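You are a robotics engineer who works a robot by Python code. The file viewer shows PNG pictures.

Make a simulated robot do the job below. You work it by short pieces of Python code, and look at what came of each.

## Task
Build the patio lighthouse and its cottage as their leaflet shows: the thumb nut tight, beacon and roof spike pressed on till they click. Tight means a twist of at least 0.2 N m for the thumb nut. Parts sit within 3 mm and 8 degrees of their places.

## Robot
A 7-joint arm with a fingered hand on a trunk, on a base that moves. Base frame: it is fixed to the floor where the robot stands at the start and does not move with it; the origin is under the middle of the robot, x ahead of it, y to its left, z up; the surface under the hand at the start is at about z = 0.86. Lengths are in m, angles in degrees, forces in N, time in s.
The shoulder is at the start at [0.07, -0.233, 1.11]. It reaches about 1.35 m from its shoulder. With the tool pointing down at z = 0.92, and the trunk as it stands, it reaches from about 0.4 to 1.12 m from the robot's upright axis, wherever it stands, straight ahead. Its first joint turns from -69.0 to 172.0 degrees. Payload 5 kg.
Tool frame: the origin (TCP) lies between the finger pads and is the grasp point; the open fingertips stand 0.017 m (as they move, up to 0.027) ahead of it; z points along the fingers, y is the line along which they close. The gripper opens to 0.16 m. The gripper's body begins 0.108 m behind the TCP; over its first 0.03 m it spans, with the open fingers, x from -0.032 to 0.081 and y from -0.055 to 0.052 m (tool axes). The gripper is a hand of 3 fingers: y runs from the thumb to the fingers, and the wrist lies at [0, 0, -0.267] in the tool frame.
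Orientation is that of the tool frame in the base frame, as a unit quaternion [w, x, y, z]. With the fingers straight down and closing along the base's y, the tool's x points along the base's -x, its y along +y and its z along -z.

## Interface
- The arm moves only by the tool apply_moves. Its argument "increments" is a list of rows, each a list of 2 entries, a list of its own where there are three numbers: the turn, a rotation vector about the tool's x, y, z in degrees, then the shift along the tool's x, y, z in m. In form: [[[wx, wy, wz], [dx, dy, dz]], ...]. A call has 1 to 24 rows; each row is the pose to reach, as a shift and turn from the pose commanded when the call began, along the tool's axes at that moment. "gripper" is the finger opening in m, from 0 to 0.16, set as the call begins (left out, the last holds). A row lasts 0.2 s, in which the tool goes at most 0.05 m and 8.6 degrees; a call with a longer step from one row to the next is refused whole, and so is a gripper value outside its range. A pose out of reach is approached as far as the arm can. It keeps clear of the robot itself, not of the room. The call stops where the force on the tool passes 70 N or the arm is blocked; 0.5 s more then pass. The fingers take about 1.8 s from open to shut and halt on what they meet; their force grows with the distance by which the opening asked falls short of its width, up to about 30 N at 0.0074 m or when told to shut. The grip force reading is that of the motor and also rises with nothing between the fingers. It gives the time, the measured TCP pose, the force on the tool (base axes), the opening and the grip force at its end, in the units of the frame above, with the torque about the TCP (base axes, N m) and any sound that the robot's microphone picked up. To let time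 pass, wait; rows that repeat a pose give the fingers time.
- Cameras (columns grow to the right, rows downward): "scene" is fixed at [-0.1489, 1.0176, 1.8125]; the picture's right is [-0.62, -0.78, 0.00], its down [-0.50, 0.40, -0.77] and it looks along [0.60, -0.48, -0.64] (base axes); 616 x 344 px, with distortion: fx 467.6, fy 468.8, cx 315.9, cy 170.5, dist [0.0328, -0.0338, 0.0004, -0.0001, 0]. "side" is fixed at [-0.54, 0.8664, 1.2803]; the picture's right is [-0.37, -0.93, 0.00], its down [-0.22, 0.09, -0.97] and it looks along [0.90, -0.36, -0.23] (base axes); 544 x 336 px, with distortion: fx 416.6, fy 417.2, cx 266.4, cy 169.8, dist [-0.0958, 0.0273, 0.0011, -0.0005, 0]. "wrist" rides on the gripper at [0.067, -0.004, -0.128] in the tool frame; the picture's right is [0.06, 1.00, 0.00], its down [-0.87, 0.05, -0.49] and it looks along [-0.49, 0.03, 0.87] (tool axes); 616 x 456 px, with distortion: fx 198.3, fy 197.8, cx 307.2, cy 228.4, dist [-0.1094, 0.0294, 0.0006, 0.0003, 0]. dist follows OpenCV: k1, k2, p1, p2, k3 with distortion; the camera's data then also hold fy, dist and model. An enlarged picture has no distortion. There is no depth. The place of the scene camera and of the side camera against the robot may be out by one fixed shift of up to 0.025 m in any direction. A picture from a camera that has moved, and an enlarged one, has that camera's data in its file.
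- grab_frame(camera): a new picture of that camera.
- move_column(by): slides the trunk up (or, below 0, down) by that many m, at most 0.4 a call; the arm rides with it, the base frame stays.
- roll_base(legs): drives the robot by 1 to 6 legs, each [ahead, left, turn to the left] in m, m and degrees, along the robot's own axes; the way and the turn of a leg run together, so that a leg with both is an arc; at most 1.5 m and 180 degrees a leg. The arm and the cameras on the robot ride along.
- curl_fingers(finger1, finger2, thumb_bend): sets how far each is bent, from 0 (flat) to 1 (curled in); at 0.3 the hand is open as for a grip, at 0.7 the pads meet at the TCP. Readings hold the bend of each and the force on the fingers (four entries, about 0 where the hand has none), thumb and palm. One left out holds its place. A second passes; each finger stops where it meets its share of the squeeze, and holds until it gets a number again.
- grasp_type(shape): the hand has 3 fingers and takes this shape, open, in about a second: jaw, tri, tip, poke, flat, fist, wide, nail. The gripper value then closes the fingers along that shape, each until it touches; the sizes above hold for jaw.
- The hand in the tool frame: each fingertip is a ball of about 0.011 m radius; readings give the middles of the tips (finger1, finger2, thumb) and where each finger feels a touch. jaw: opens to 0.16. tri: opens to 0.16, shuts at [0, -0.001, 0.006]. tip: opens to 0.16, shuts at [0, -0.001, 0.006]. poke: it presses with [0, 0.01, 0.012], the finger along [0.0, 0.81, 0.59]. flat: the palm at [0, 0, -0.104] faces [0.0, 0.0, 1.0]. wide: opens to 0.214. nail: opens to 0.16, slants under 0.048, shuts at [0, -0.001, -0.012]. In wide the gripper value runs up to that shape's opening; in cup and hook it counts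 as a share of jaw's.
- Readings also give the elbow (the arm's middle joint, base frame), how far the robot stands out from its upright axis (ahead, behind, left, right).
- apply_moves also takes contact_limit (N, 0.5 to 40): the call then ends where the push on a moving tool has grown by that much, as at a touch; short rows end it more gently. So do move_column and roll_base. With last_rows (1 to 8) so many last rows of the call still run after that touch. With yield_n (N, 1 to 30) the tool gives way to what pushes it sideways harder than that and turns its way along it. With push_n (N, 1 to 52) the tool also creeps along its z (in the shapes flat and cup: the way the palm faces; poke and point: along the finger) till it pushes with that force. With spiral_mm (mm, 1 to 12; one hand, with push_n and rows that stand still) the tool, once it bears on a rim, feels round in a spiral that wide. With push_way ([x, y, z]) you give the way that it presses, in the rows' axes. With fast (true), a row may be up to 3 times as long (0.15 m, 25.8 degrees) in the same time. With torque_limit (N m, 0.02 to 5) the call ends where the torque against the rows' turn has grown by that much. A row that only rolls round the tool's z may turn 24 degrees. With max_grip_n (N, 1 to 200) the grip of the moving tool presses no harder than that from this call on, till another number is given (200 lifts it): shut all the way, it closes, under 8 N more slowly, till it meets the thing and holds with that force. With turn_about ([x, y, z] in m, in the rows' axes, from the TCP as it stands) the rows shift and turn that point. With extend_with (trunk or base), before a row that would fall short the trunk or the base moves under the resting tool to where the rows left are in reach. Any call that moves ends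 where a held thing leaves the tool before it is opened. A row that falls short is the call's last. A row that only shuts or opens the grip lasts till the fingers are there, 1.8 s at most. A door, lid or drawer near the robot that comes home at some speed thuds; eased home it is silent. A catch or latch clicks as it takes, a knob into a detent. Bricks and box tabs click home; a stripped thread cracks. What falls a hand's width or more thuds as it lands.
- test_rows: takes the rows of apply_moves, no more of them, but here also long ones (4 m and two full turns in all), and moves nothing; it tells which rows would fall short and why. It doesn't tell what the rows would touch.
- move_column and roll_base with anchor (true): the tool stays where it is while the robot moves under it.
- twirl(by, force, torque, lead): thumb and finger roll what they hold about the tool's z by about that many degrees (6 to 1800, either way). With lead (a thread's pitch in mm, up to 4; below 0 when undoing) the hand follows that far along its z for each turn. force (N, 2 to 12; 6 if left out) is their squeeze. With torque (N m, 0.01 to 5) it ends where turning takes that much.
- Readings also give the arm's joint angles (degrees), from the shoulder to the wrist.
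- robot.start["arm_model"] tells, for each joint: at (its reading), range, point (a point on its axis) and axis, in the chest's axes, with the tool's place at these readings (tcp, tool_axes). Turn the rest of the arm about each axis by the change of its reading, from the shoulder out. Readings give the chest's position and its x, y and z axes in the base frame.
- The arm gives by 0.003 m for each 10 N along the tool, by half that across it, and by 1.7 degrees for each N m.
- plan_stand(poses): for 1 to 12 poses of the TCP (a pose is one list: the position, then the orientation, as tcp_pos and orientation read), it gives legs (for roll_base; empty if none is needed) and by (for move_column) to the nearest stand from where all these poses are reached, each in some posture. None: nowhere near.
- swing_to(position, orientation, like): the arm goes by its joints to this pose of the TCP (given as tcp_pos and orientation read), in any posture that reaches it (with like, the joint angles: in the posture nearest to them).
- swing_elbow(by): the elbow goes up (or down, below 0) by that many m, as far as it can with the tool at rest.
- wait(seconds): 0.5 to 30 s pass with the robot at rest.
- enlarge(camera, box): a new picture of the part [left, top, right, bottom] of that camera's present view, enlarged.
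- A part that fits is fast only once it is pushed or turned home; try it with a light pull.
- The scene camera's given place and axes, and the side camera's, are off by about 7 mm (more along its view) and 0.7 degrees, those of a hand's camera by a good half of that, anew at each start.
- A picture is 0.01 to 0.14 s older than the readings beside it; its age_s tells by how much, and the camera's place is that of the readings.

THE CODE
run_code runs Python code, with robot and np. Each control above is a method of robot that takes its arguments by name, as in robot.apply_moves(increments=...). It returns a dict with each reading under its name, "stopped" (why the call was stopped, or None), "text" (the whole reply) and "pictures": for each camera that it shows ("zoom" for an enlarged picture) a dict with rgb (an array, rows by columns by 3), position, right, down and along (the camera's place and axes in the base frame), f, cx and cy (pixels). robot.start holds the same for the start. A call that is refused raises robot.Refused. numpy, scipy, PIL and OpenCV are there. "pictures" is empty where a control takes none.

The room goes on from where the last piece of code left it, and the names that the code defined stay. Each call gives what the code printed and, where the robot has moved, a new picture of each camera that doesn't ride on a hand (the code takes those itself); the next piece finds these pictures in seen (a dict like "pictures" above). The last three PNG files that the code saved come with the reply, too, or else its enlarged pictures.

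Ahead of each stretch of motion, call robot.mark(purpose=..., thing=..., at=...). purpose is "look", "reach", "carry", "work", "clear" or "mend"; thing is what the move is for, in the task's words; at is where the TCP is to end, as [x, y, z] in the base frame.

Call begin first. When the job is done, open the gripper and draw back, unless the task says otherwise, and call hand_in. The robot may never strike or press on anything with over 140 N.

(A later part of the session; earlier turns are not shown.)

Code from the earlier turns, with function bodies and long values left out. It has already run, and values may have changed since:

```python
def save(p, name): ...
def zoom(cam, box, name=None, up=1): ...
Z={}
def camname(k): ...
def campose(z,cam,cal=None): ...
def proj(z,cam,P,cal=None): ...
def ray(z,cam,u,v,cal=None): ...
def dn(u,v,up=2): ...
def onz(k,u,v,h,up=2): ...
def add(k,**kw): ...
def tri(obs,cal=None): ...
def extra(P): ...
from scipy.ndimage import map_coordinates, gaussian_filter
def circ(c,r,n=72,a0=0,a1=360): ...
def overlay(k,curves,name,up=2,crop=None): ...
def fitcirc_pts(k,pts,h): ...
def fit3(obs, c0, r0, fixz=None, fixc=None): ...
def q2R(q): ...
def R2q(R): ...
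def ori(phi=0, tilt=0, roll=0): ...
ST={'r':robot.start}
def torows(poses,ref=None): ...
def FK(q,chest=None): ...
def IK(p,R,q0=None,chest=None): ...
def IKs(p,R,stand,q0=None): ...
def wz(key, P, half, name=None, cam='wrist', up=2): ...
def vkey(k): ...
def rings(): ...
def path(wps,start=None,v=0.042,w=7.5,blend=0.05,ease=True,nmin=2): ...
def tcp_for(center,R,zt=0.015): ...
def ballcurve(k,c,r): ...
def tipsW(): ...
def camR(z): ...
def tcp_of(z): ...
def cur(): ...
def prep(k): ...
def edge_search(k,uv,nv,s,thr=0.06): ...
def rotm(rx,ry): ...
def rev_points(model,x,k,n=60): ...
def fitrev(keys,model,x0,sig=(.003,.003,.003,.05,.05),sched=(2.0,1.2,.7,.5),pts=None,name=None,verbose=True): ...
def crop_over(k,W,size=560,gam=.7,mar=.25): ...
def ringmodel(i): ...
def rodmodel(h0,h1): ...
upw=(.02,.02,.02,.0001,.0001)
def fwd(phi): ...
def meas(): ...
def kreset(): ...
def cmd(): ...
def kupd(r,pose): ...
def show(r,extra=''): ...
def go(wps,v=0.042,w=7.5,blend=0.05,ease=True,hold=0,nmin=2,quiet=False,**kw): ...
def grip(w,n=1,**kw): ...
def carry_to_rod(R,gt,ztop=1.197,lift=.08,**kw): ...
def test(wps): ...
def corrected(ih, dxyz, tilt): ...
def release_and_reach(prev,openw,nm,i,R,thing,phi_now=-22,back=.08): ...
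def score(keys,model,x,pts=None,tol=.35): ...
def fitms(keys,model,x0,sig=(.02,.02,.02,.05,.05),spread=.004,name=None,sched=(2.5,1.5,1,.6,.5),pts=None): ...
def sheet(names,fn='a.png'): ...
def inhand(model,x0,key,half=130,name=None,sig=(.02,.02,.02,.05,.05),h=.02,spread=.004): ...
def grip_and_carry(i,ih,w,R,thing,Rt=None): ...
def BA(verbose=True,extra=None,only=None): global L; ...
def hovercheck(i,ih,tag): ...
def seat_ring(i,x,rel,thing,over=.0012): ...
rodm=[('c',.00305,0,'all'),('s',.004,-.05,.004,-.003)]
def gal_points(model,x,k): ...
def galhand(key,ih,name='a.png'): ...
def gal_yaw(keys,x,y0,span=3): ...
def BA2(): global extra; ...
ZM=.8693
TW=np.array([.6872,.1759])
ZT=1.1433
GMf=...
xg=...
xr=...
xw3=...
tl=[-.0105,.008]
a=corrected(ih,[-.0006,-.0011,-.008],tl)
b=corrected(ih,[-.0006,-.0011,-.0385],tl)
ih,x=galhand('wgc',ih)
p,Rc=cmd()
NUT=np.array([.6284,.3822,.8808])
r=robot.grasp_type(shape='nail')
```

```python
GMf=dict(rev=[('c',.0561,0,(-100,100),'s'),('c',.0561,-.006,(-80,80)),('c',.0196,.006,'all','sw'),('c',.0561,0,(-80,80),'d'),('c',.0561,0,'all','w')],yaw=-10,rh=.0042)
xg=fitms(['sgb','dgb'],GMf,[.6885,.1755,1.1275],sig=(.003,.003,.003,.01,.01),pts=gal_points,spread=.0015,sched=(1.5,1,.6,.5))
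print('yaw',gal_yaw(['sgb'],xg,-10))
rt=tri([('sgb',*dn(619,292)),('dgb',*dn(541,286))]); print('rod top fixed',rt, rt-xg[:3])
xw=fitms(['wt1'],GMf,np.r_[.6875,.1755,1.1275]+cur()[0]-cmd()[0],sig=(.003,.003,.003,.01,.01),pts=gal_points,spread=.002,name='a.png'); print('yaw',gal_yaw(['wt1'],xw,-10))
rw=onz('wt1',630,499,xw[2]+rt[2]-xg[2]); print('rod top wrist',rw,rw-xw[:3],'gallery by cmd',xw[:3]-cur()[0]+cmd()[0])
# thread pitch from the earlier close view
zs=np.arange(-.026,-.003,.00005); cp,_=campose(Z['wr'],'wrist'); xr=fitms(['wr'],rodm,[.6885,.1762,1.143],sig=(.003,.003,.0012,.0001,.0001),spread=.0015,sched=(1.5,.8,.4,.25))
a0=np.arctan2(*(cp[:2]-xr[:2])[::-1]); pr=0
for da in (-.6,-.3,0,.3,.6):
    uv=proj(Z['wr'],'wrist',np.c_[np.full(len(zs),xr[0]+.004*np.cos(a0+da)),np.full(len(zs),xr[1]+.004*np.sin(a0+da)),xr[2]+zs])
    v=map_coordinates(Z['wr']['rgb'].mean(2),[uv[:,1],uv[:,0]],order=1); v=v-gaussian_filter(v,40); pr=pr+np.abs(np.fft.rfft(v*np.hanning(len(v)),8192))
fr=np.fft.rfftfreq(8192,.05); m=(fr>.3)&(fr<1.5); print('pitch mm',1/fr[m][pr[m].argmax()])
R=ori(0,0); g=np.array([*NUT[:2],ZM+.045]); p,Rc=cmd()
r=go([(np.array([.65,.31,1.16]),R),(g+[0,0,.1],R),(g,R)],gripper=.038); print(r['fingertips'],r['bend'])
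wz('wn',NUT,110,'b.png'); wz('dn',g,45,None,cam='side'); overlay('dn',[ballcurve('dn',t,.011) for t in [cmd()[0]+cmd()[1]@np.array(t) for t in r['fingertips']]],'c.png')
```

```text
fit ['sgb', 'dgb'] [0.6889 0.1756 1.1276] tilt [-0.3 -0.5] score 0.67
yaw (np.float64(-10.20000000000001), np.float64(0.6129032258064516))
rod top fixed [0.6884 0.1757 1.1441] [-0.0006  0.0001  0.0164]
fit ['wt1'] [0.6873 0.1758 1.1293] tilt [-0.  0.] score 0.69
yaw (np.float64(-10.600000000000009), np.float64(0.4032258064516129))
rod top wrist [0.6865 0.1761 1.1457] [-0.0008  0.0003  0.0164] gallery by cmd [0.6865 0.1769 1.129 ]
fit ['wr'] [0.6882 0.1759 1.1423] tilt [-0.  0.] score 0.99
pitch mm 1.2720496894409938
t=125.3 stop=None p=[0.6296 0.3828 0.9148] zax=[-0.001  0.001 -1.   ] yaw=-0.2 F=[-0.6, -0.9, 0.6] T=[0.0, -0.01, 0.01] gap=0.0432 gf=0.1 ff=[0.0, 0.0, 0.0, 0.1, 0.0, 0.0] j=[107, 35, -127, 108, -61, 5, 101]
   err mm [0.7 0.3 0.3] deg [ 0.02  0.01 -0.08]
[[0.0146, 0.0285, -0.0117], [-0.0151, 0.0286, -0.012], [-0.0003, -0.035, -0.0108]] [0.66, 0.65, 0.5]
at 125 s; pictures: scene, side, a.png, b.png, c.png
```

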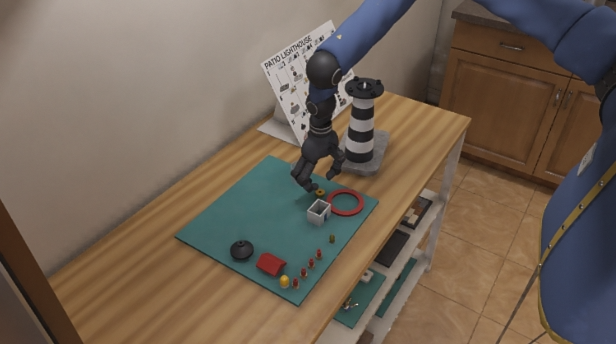

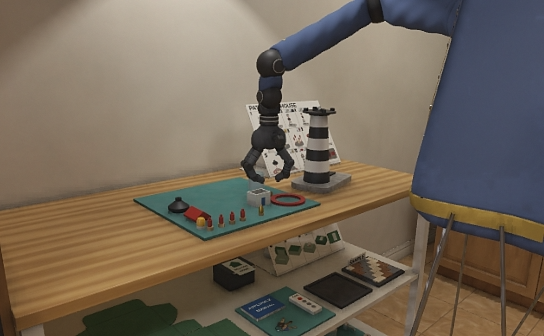

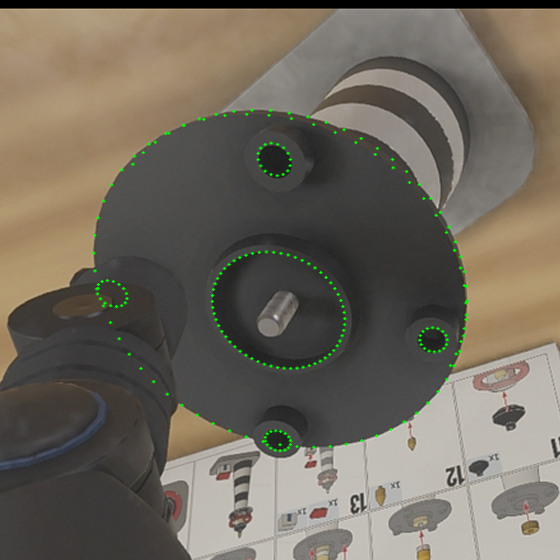

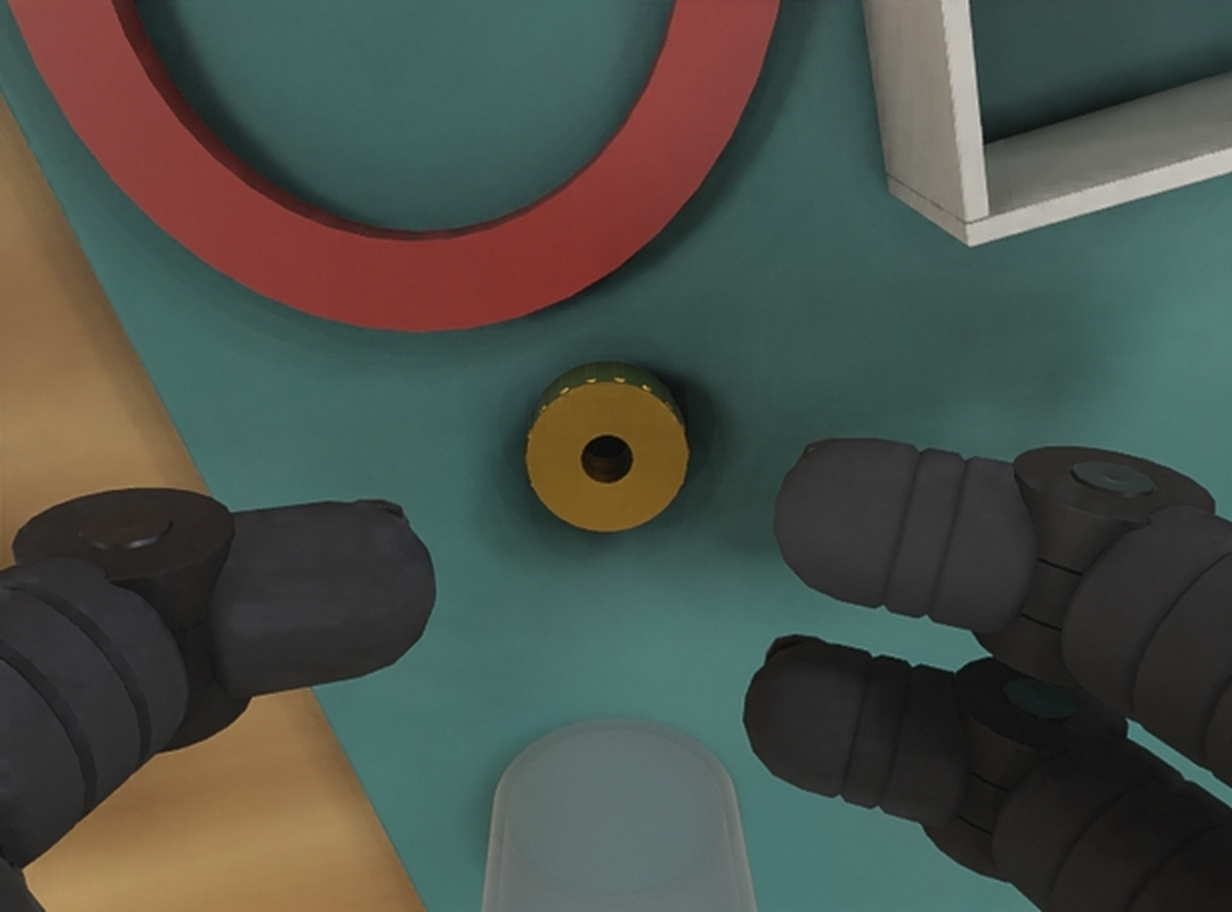

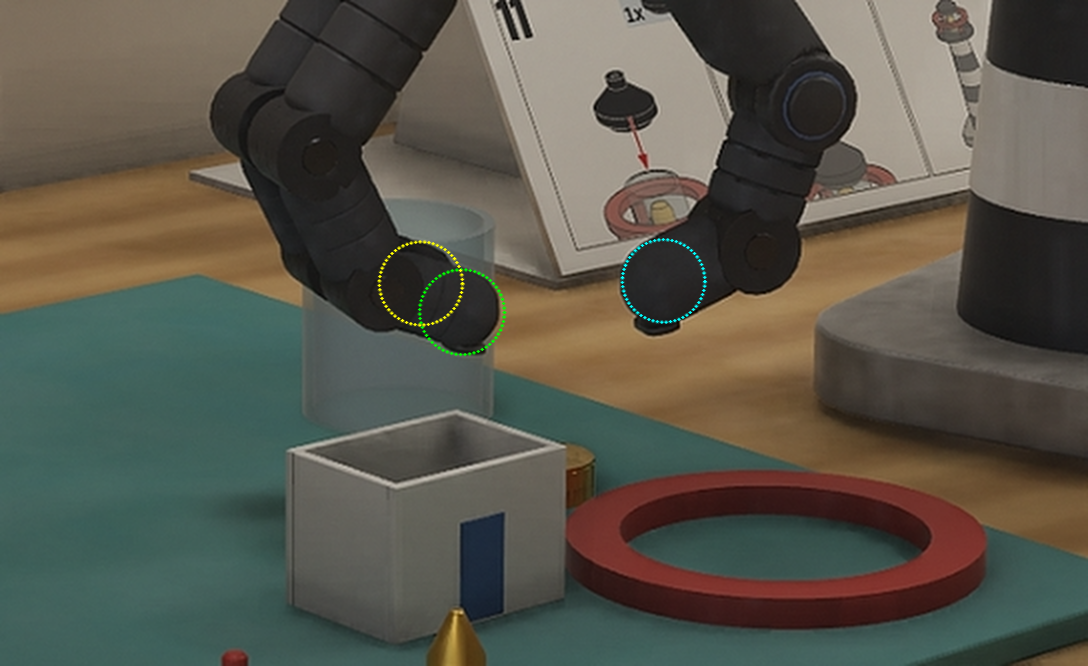

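```python
NM=[('c',.0134,0,'all'),('c',.0042,0,'all'),('c',.0134,-.0115,(-50,50))]
wz('wn',NUT,55,None)
print(fit3([('wn',[(0,0)]*0+[])],NUT,.0134) if False else '')
x=fitms(['wn'],NM,NUT+cur()[0]-cmd()[0],sig=upw,spread=.002,name='a.png',sched=(1.5,1,.5,.3)); p,Rc=cur(); ih=Rc.T@(x[:3]-p); print(ih,cmd()[0]+cmd()[1]@ih)
r=robot.grasp_type(shape='tip'); ST['r']=r; kupd(r,cmd())
g=np.array([*((cmd()[0]+cmd()[1]@ih)[:2]+NUT[:2])/2,ZM+.034])
r=go([(g,R)],v=.004,gripper=.036,nmin=5); print(r['fingertips'],r['bend'])
wz('wn',NUT,110,'b.png'); wz('dn',g,45,None,cam='side'); overlay('dn',[ballcurve('dn',t,.011) for t in [cmd()[0]+cmd()[1]@np.array(t) for t in r['fingertips']]],'c.png')
```

```text
fit ['wn'] [0.6268 0.3809 0.8815] tilt [ 0. -0.] score 0.98
[ 0.003  -0.0007  0.0335] [0.6261 0.3819 0.8811]
t=127.8 stop=None p=[0.6268 0.3812 0.9027] zax=[ 0.     0.001 -1.   ] yaw=-0.2 F=[0.0, 0.0, 0.2] T=[0.02, 0.03, 0.01] gap=0.0802 gf=0.0 ff=[0.0, 0.0, 0.0, 0.0, 0.0, 0.0] j=[107, 34, -128, 108, -60, 5, 101]
   err mm [-0.2 -0.3 -0.2] deg [ 0.01 -0.   -0.06]
[[0.0146, 0.0439, 0.0069], [-0.0147, 0.0427, 0.0057], [0.0, -0.0571, 0.0045]] [0.53, 0.54, 0.46]
at 128 s; pictures: scene, side, a.png, b.png, c.png
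```

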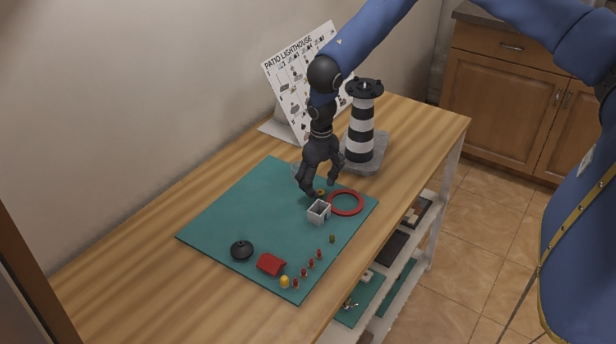

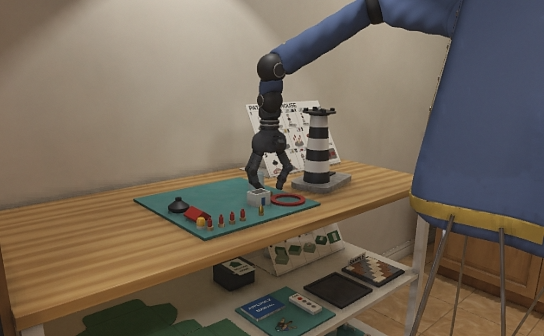

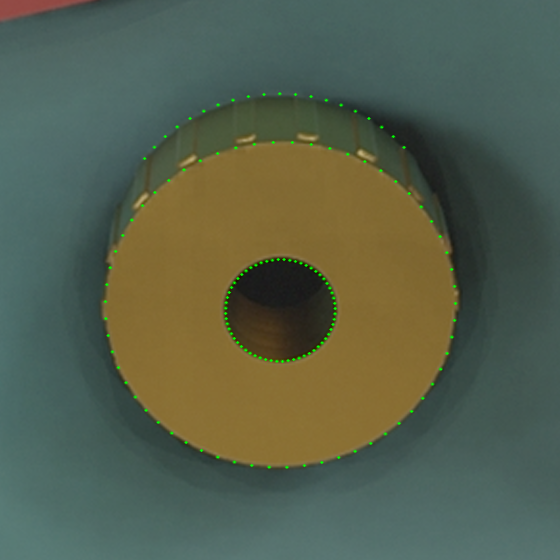

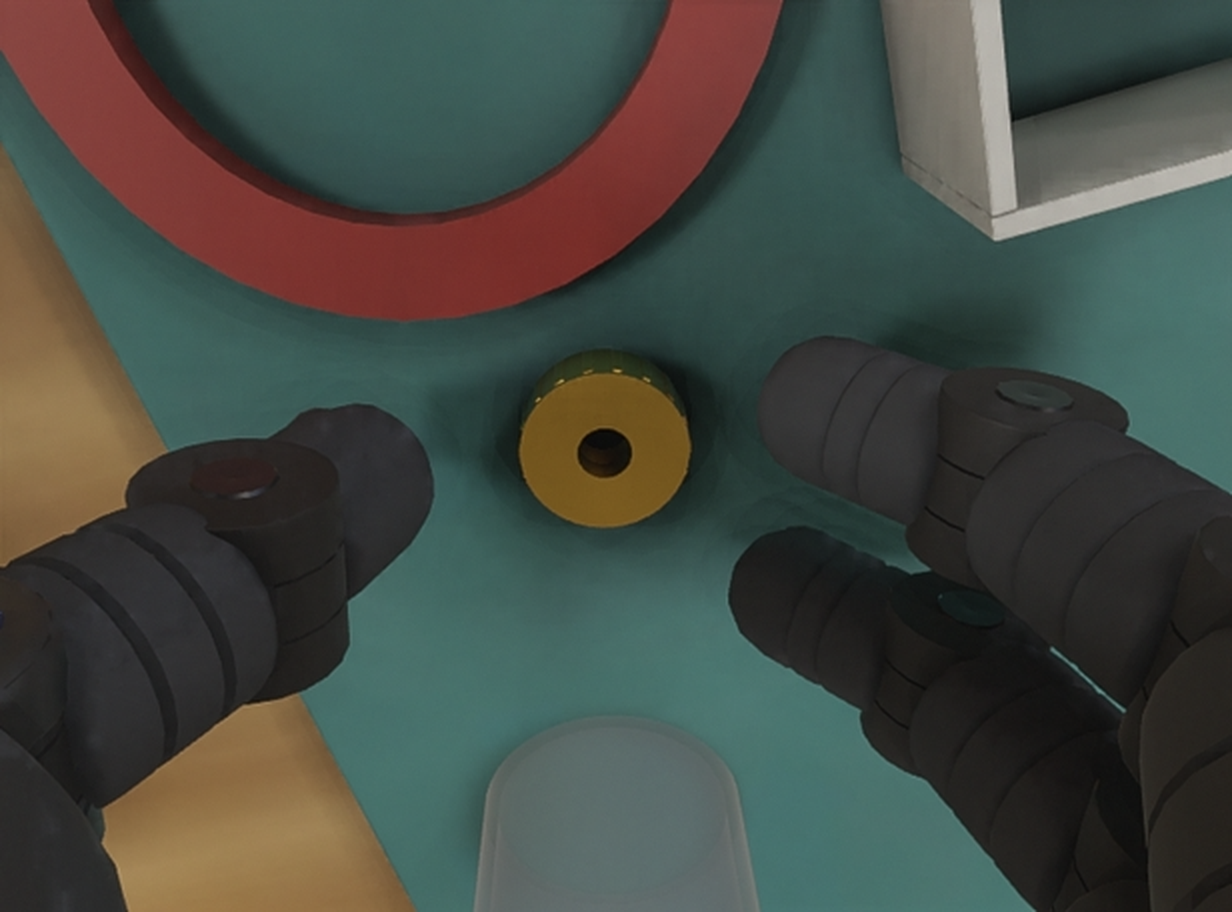

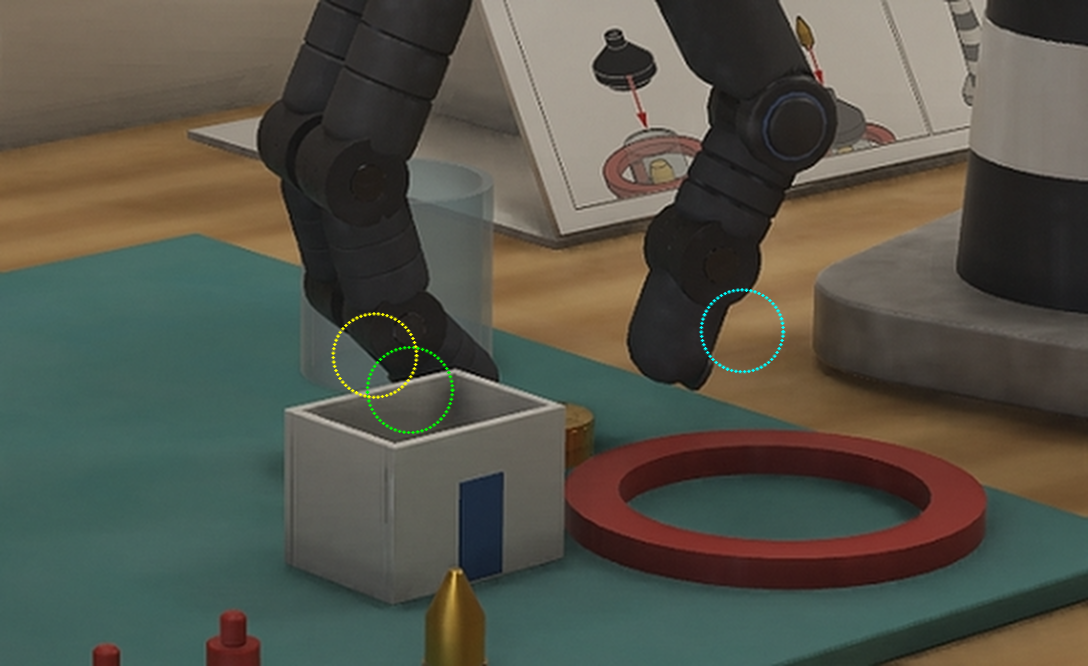

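```python
wz('wn',NUT,55,None)
x=fitms(['wn'],NM,NUT+cur()[0]-cmd()[0],sig=upw,spread=.002,sched=(1.5,1,.5,.3)); p,Rc=cur(); ih=Rc.T@(x[:3]-p); print(ih)
p,Rc=cmd(); sh=ih-[0,.002,.0058]
r=go([(p+Rc@[sh[0],sh[1],sh[2]-.006],Rc),(p+Rc@(sh+[0,0,.003]),Rc)],v=.0025,blend=.002,contact_limit=3,ease=False); print(r['fingertips'])
def nuthand(ih,name='a.png',sig=(.02,.02,.02,.08,.08)):
    p,Rc=cur(); wz('wn',p+Rc@ih,55,None); x=fitms(['wn'],NM,p+Rc@ih,sig=sig,spread=.002,sched=(1.5,1,.5,.3),name=name); ih=Rc.T@(x[:3]-p)
    print('nut top in tool',ih,'axis in tool',Rc.T@rotm(*x[3:])[:,2]); return ih,x
ih,x=nuthand(np.array([0,.002,.0058]))
```

```text
fit ['wn'] [0.6271 0.3808 0.8801] tilt [ 0. -0.] score 1.0
[ 0.0003 -0.0001  0.0224]
t=130.5 stop=stopped in row 8: the force on the tool changed by as much as was asked; the commanded pose now lies on the row's line, as far along as the tool got p=[0.6267 0.3802 0.8877] zax=[ 0.     0.003 -1.   ] yaw=-0.2 F=[0.4, 0.1, -0.1] T=[0.01, 0.02, 0.01] gap=0.035 gf=0.1 ff=[0.0, 0.0, 0.0, 0.0, 0.1, 0.0] j=[104, 36, -124, 108, -62, 3, 100]
   > stopped in row 8: the force on the tool changed by as much as was asked; the commanded pose now lies on the row's line, as far along as the tool got
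   err mm [-0.2  0.5  4.2] deg [ 0.17 -0.02 -0.19]
[[0.0158, 0.0271, 0.0067], [-0.0149, 0.0287, 0.0055], [0.0006, -0.0295, 0.0051]]
fit ['wn'] [0.6272 0.3812 0.8804] tilt [ 0.1 -1.3] score 1.0
nut top in tool [-0.0003  0.0017  0.0079] axis in tool [ 0.0224  0.002  -0.9997]
at 130 s; pictures: scene, side, a.png
```

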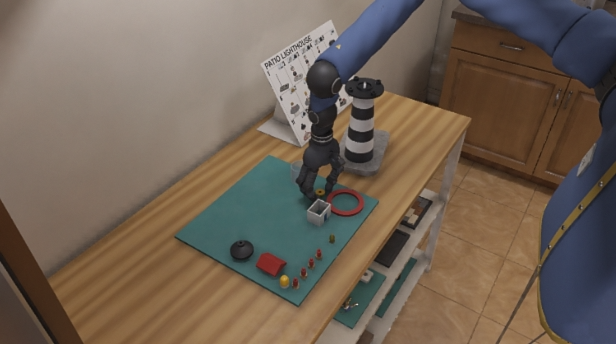

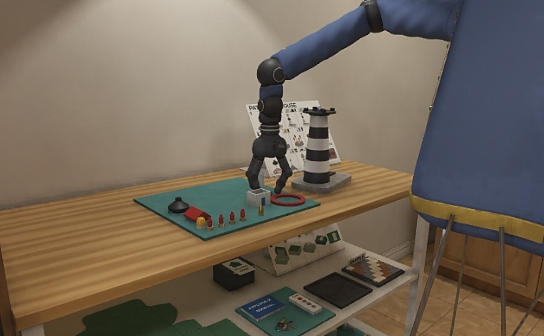

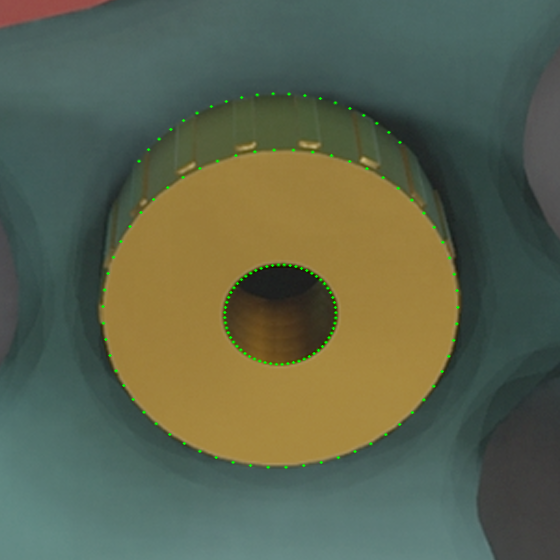

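```python
Z0=[[0,0,0],[0,0,0]]
def raw(rows,**kw):
    r=robot.apply_moves(increments=rows,**kw); ST['r']=r; kreset(); show(r); return r
r=raw([Z0]*3,push_n=5)
r=raw([Z0]*5,push_n=4,gripper=0,max_grip_n=7); print(r['fingertips'])
ih,x=nuthand(np.array([0,.0025,.006]))
```

```text
t=131.2 stop=None p=[0.6269 0.3812 0.8878] zax=[ 0.    -0.001 -1.   ] yaw=-0.2 F=[0.33, -0.34, 3.84] T=[-0.11, 0.02, 0.01] gap=0.0353 gf=0.0 ff=[1.2, 0.3, 0.1, 0.1, 4.6, 0.0] j=[104, 35, -124, 108, -62, 3, 100]
   > touch: [[0.016, 0.0272, 0.0182], [-0.0144, 0.0274, 0.0191], [0.0001, -0.0339, 0.0194]]
t=132.8 stop=None p=[0.627  0.3809 0.8877] zax=[-0.001  0.001 -1.   ] yaw=-0.2 F=[0.16, -1.55, 4.68] T=[-0.01, 0.01, -0.03] gap=0.0129 gf=6.7 ff=[2.9, 4.3, 0.0, 0.0, 7.7, 0.0] j=[104, 35, -124, 108, -62, 3, 100]
   > touch: [[0.0103, 0.0092, 0.008], [-0.0092, 0.0131, 0.0085], [-0.0021, -0.0116, 0.0094]]
[[0.0148, 0.016, 0.0057], [-0.0149, 0.0191, 0.0075], [-0.0001, -0.0199, 0.0049]]
fit ['wn'] [0.6276 0.3825 0.8803] tilt [ 0.6 -1. ] score 0.84
nut top in tool [-0.0003  0.002   0.008 ] axis in tool [ 0.0186 -0.0076 -0.9998]
at 133 s; pictures: scene, side, a.png
```

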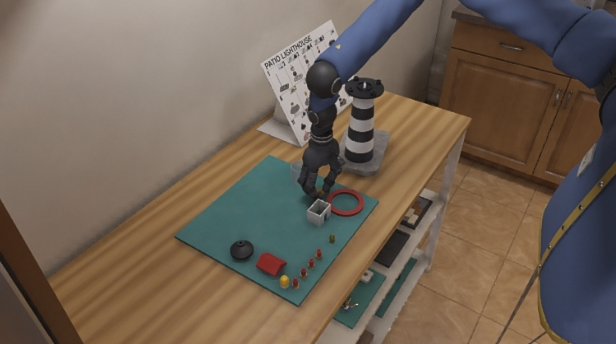

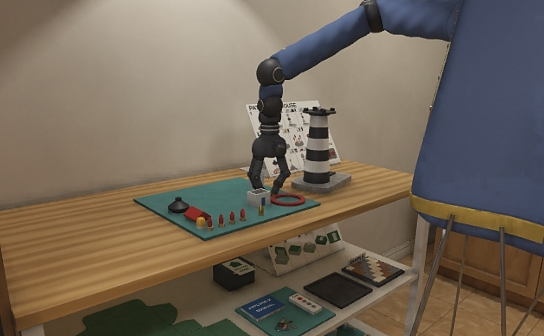

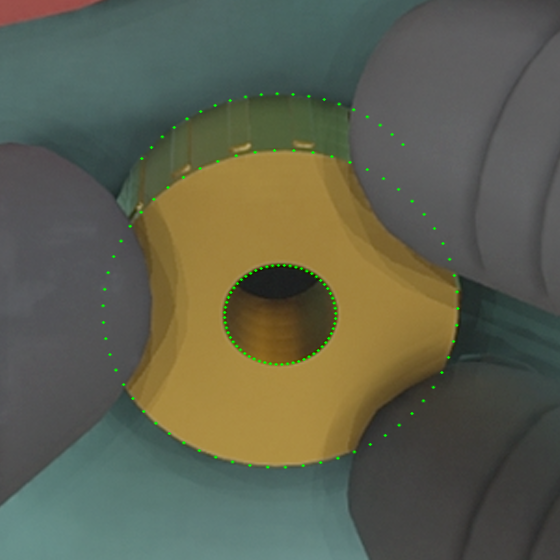

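```python
p,Rc=cmd()
robot.mark(purpose='carry',thing='thumb nut',at=[*TW,1.165])
r=go([(p+[0,0,.016],Rc)],v=.006,hold=2); print(r['fingertips'])
ih,x=nuthand(ih)
wz('dn',cmd()[0],45,'b.png',cam='side')
```

```text
t=134.9 stop=stopped in row 7: the held thing left the tool; the commanded pose is now the measured one p=[0.6267 0.381  0.9034] zax=[-0.     0.002 -1.   ] yaw=-0.2 F=[-0.17, -0.12, -0.53] T=[0.01, 0.01, 0.03] gap=0.0 gf=2.6 ff=[0.0, 0.0, 0.0, 0.1, 0.0, 0.0] j=[105, 36, -124, 108, -63, 4, 100]
   > stopped in row 7: the held thing left the tool; the commanded pose is now the measured one
   err mm [-0.3  0.1 -0.3] deg [ 0.07 -0.05  0.01]
[[0.0148, 0.0089, 0.0071], [-0.0145, 0.0098, 0.0062], [-0.0008, -0.0114, 0.0057]]
fit ['wn'] [0.6288 0.3802 0.8955] tilt [0.1 1.2] score 0.36
nut top in tool [-0.0018 -0.0001  0.0072] axis in tool [-0.0207  0.0003 -0.9998]
at 135 s; pictures: scene, side, a.png, b.png
```

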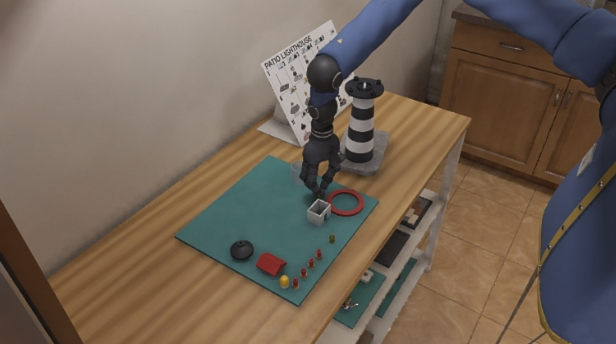

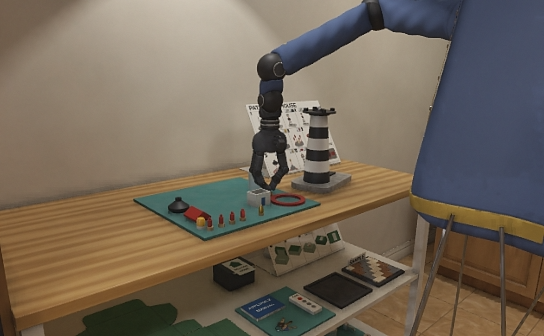

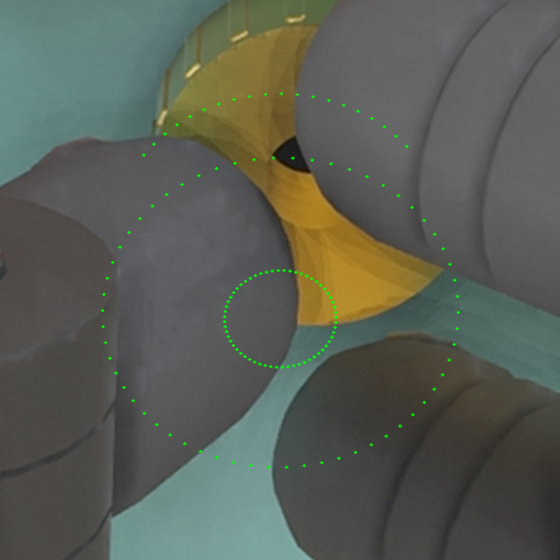

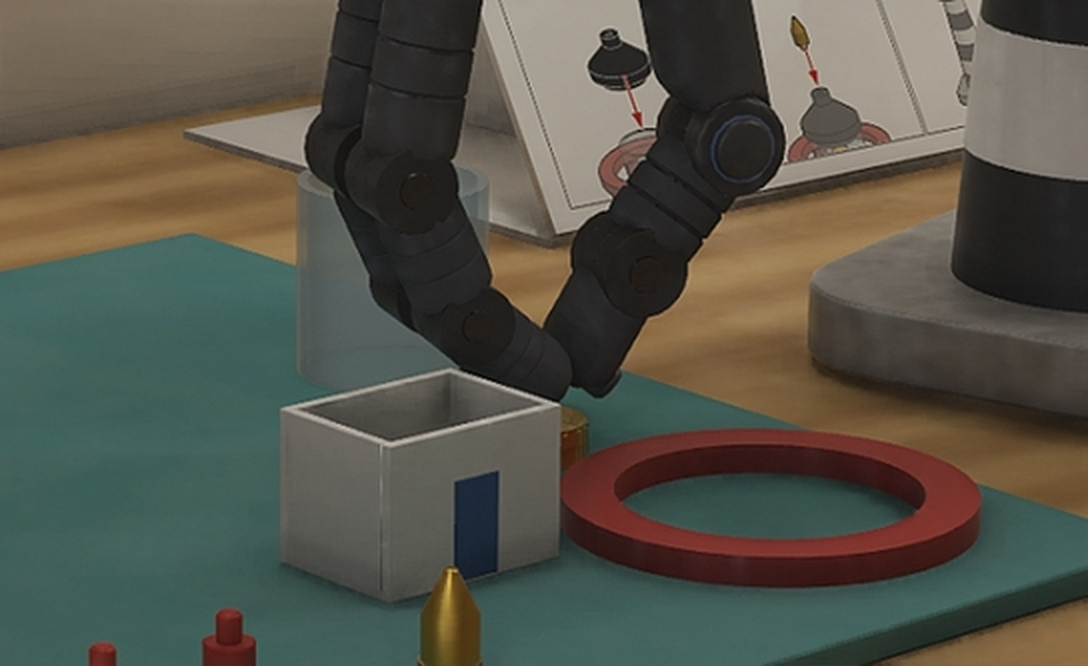

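```python
robot.mark(purpose='mend',thing='thumb nut',at=[*NUT[:2],ZM+.003])
r=robot.grasp_type(shape='nail'); ST['r']=r; kupd(r,cmd())
p,Rc=cur(); wz('wn',NUT,55,None); x=fitms(['wn'],NM,np.r_[.627,.385,.8805]+cur()[0]-cmd()[0],sig=upw,spread=.003,sched=(2,1.5,1,.5,.3),name='a.png'); ih=Rc.T@(x[:3]-p); print(ih,cmd()[0]+cmd()[1]@ih)
p,Rc=cmd(); g=p+Rc@(ih-[0,.0015,.012])
r=go([(g,Rc)],v=.002,gripper=.038,max_grip_n=200,nmin=9); print(r['fingertips'],r['bend'])
wz('wn',NUT,110,'b.png'); wz('dn',g,45,None,cam='side'); overlay('dn',[ballcurve('dn',t,.011) for t in [cmd()[0]+cmd()[1]@np.array(t) for t in r['fingertips']]],'c.png')
```

```text
fit ['wn'] [0.6244 0.3831 0.8797] tilt [ 0. -0.] score 0.99
[0.0025 0.0028 0.023 ] [0.6241 0.3839 0.8804]
t=140.5 stop=None p=[0.6236 0.3833 0.8931] zax=[-0.     0.002 -1.   ] yaw=-0.3 F=[-1.2, -0.5, -0.2] T=[-0.01, 0.01, -0.03] gap=0.0384 gf=0.1 ff=[0.0, 0.0, 0.0, 0.0, 0.0, 0.1] j=[104, 36, -124, 108, -62, 3, 100]
   err mm [-0.2  0.4  0.3] deg [-0.01  0.01 -0.03]
[[0.0155, 0.03, -0.0119], [-0.0151, 0.0289, -0.0122], [-0.0004, -0.0306, -0.0131]] [0.65, 0.65, 0.51]
at 141 s; pictures: scene, side, a.png, b.png, c.png
```

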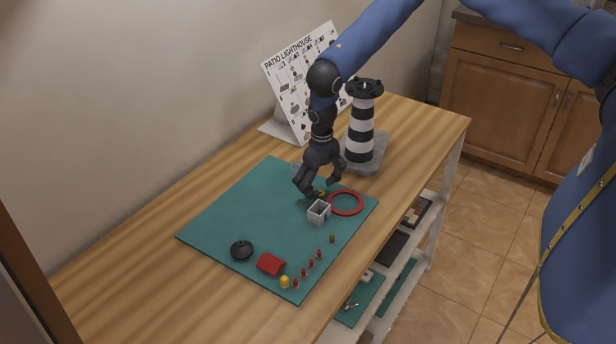

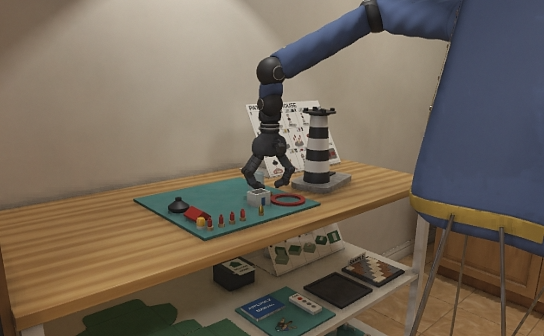

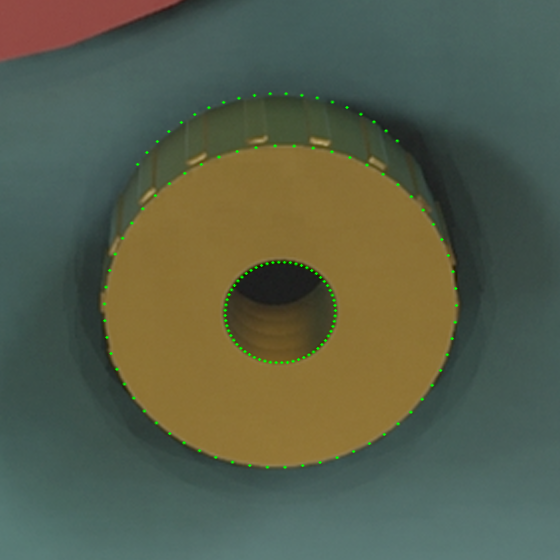

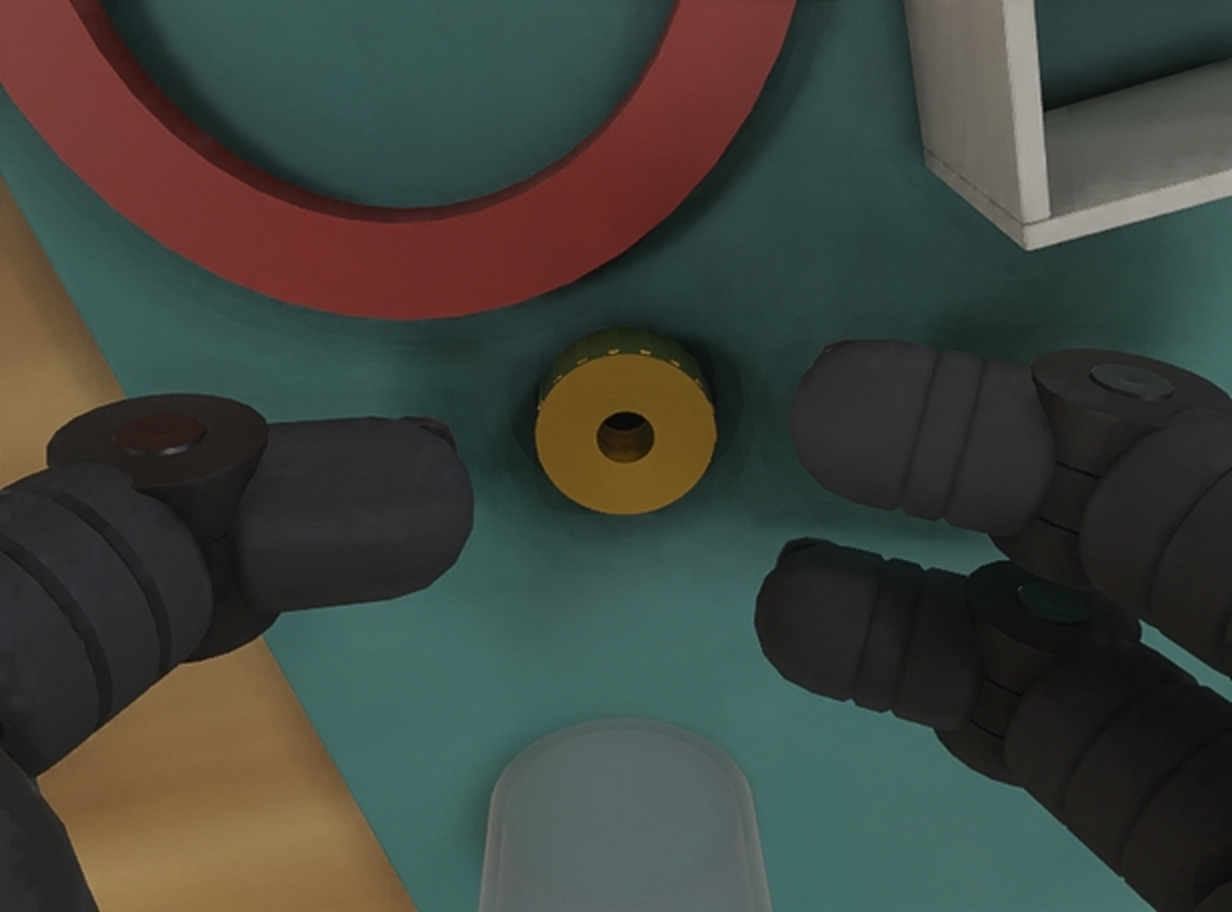

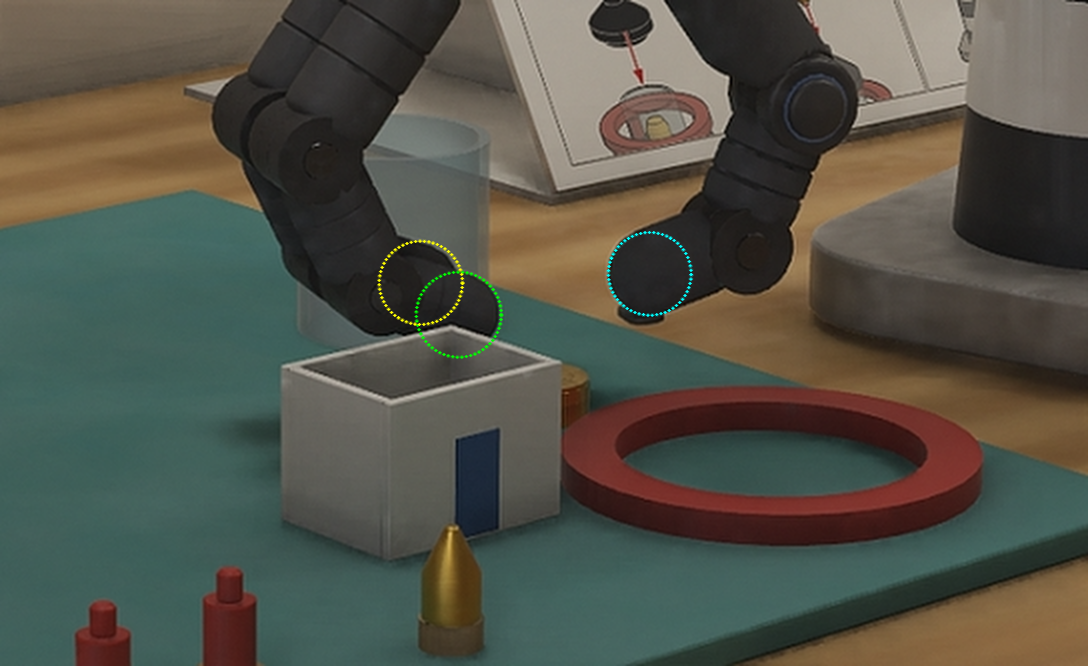

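```python
ih,x=nuthand(np.array([0,.0015,.012]),name=None,sig=upw)
p,Rc=cmd()
r=go([(p+Rc@[ih[0],ih[1]-.0015,.012],Rc),(p+Rc@[ih[0],ih[1]-.0015,ih[2]+.0115-.0015],Rc)],v=.005,blend=.002,contact_limit=3)
r=raw([Z0]*4,push_n=3); print(r['fingertips'])
r=raw([Z0]*5,push_n=3,gripper=0,max_grip_n=5); print(r['fingertips'])
ih,x=nuthand(np.array([0,.0025,-.011]))
```

```text
fit ['wn'] [0.6248 0.3837 0.8806] tilt [ 0. -0.] score 0.99
nut top in tool [-0.0001  0.001   0.0122] axis in tool [ 0.0008  0.0016 -1.    ]
t=142.3 stop=None p=[0.6251 0.3809 0.8693] zax=[ 0.     0.002 -1.   ] yaw=-0.3 F=[-0.1, -0.3, -0.3] T=[-0.02, 0.0, 0.01] gap=0.0384 gf=0.0 ff=[0.1, 0.0, 0.0, 0.1, 0.0, 0.0] j=[102, 35, -124, 107, -62, 1, 100]
   err mm [ 0.4 -0.4 -0.4] deg [-0.01 -0.01 -0.01]
t=143.3 stop=None p=[0.6235 0.3816 0.868 ] zax=[-0.001  0.002 -1.   ] yaw=-0.2 F=[0.09, 0.33, 0.63] T=[0.06, 0.0, 0.0] gap=0.0384 gf=0.1 ff=[1.1, 1.3, 0.0, 0.0, 0.9, 0.1] j=[102, 35, -124, 107, -61, 1, 100]
   > touch: [[0.0155, 0.0237, -0.0006], [-0.0146, 0.0229, -0.001], [0.0005, -0.0309, -0.0012]]
[[0.0155, 0.03, -0.0119], [-0.0151, 0.0289, -0.0122], [-0.0004, -0.0306, -0.0131]]
t=144.8 stop=None p=[0.6249 0.3814 0.8673] zax=[-0.     0.003 -1.   ] yaw=-0.2 F=[-0.26, -0.35, 2.94] T=[0.02, -0.02, 0.01] gap=0.0156 gf=4.6 ff=[2.5, 2.9, 0.0, 0.0, 5.2, 0.0] j=[102, 35, -124, 107, -61, 1, 100]
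   > touch: [[0.0118, 0.01, -0.0052], [-0.012, 0.0125, -0.0048], [-0.0003, -0.0165, -0.0081]]
[[0.0144, 0.0157, -0.0116], [-0.0155, 0.0165, -0.0112], [0.0, -0.0218, -0.0135]]
fit ['wn'] [0.624  0.3812 0.8797] tilt [ 0.1 -1.2] score 0.87
nut top in tool [ 0.0005  0.0005 -0.0126] axis in tool [ 0.0203  0.001  -0.9998]
at 145 s; pictures: scene, side, a.png
```

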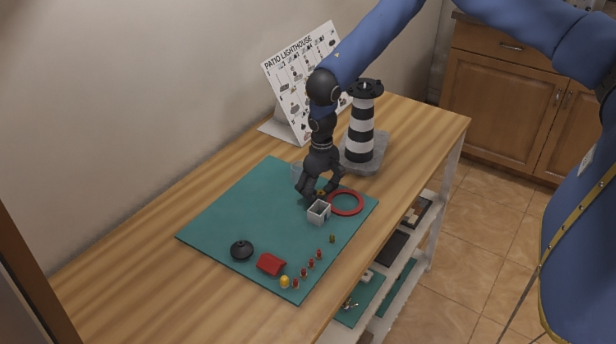

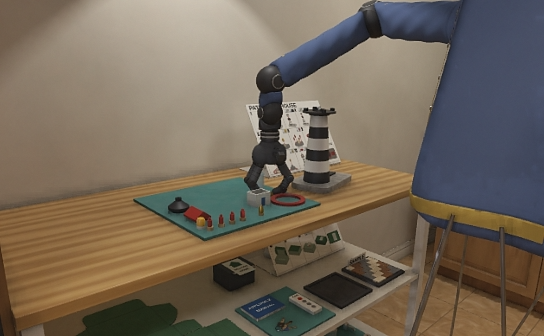

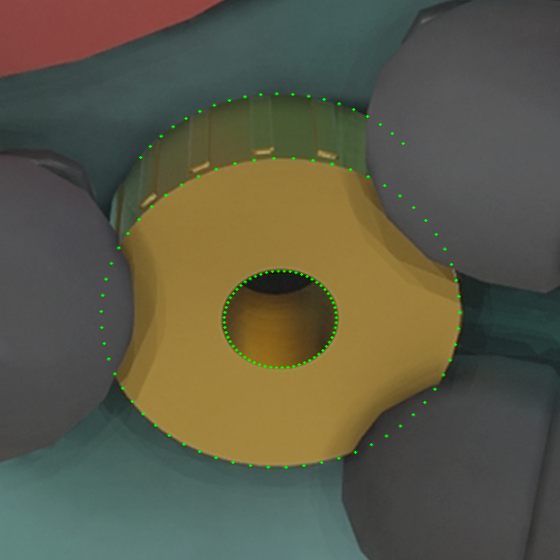

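```python
p,Rc=cmd()
robot.mark(purpose='carry',thing='thumb nut',at=[*TW,1.15])
r=go([(p+[0,0,.016],Rc)],v=.006,hold=3); print(r['fingertips'])
ih,x=nuthand(ih)
```

```text
t=146.6 stop=None p=[0.6246 0.3814 0.8825] zax=[-0.001  0.002 -1.   ] yaw=-0.2 F=[-0.22, -0.16, -0.23] T=[-0.01, 0.01, 0.01] gap=0.0149 gf=5.5 ff=[2.3, 2.5, 0.1, 0.1, 4.5, 0.0] j=[103, 36, -123, 108, -62, 2, 100]
   > touch: [[0.0088, 0.0087, -0.0066], [-0.0086, 0.0098, -0.0082], [0.0002, -0.0121, -0.0128]]
   err mm [-0.2 -0.  -0.4] deg [-0.01  0.02 -0.  ]
[[0.0144, 0.0157, -0.0116], [-0.0155, 0.0165, -0.0112], [0.0, -0.0218, -0.0135]]
fit ['wn'] [0.6251 0.3819 0.8951] tilt [-1.  -0.6] score 0.86
nut top in tool [ 0.0007  0.0011 -0.0127] axis in tool [ 0.0127  0.0202 -0.9997]
at 147 s; pictures: scene, side, a.png
```

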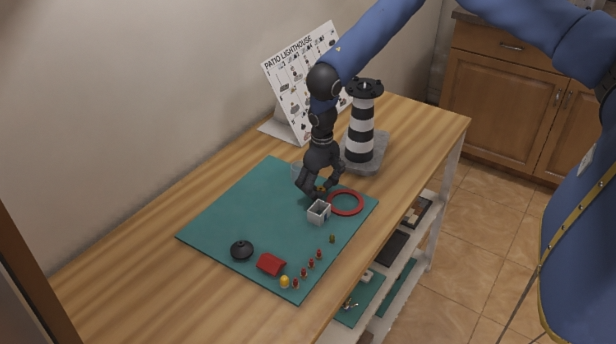

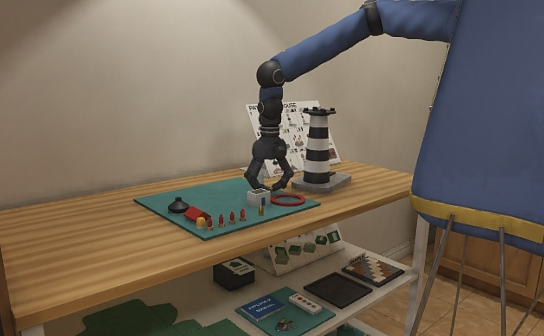

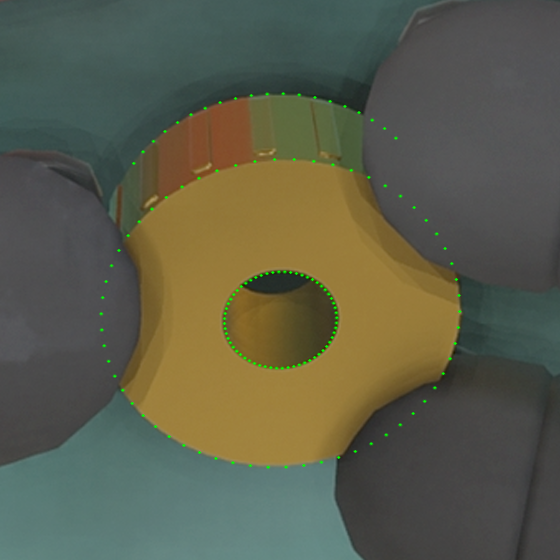

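```python
RT=np.array([.6870,.1761,1.1440])   # rod top, arm frame
nb=ih+[0,0,.0115]
Rt=ori(150,0); gt=RT+[0,0,.006]-Rt@nb
p,Rc=cmd(); d=p[:2]-gt[:2]; d/=np.linalg.norm(d)
wps=[(p+[0,0,.07],ori(5,0)),([*(gt[:2]+d*.13),1.178],ori(95,0)),([*gt[:2],1.182],ori(145,0)),(gt,Rt)]
test(wps)
r=go(wps,blend=.03,v=.035,w=8.2); print(r['fingertips'])
ih,x=nuthand(ih,name='1')
wz('wt1',[*TW,1.13],135,None); GMw=dict(rev=[('c',.0561,0,'all'),('c',.0196,.006,'all')],yaw=-10.3,rh=.0042)
xw=fitms(['wt1'],GMw,np.r_[.6872,.1761,1.128]+cur()[0]-cmd()[0],sig=(.003,.003,.003,.005,.005),pts=gal_points,spread=.002,name='2'); sheet('12')
print('nut bottom - rod top (wrist)',((x[:3]-rotm(*x[3:])[:,2]*.0115-xw[:3]-[-.0007,.0002,.0164])*1000).round(1))
wz('dn',RT,45,'b.png',cam='side'); wz('sn',RT,52,'c.png',cam='scene')
```

```text
every row is in reach
fingertips at the last pose, as now bent (base frame): [[0.691, 0.156, 1.16], [0.664, 0.171, 1.16], [0.697, 0.197, 1.162]]
t=151.8 stop=None p=[0.6862 0.1758 1.1465] zax=[ 0.002 -0.    -1.   ] yaw=149.9 F=[0.3, 0.2, 0.4] T=[-0.03, 0.01, 0.0] gap=0.0146 gf=5.2 ff=[2.3, 2.7, 0.0, 0.0, 4.4, 0.1] j=[138, 53, -137, 115, -73, 21, -66]
   > touch: [[0.0093, 0.0088, -0.0079], [-0.0087, 0.0102, -0.0081], [0.0, -0.0119, -0.0127]]
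   err mm [-0.5 -1.  -1.4] deg [-0.   -0.05 -0.03]
[[0.0144, 0.0157, -0.0116], [-0.0155, 0.0165, -0.0112], [0.0, -0.0218, -0.0135]]
fit ['wn'] [0.6865 0.1742 1.159 ] tilt [ 2.3 -0.2] score 0.86
nut top in tool [ 0.0006  0.0012 -0.0124] axis in tool [ 0.0191  0.0355 -0.9992]
fit ['wt1'] [0.6901 0.1727 1.128 ] tilt [0. 0.] score 0.46
nut bottom - rod top (wrist) [-2.9  1.7  3.1]
at 152 s; pictures: scene, side, a.png, b.png, c.png
```

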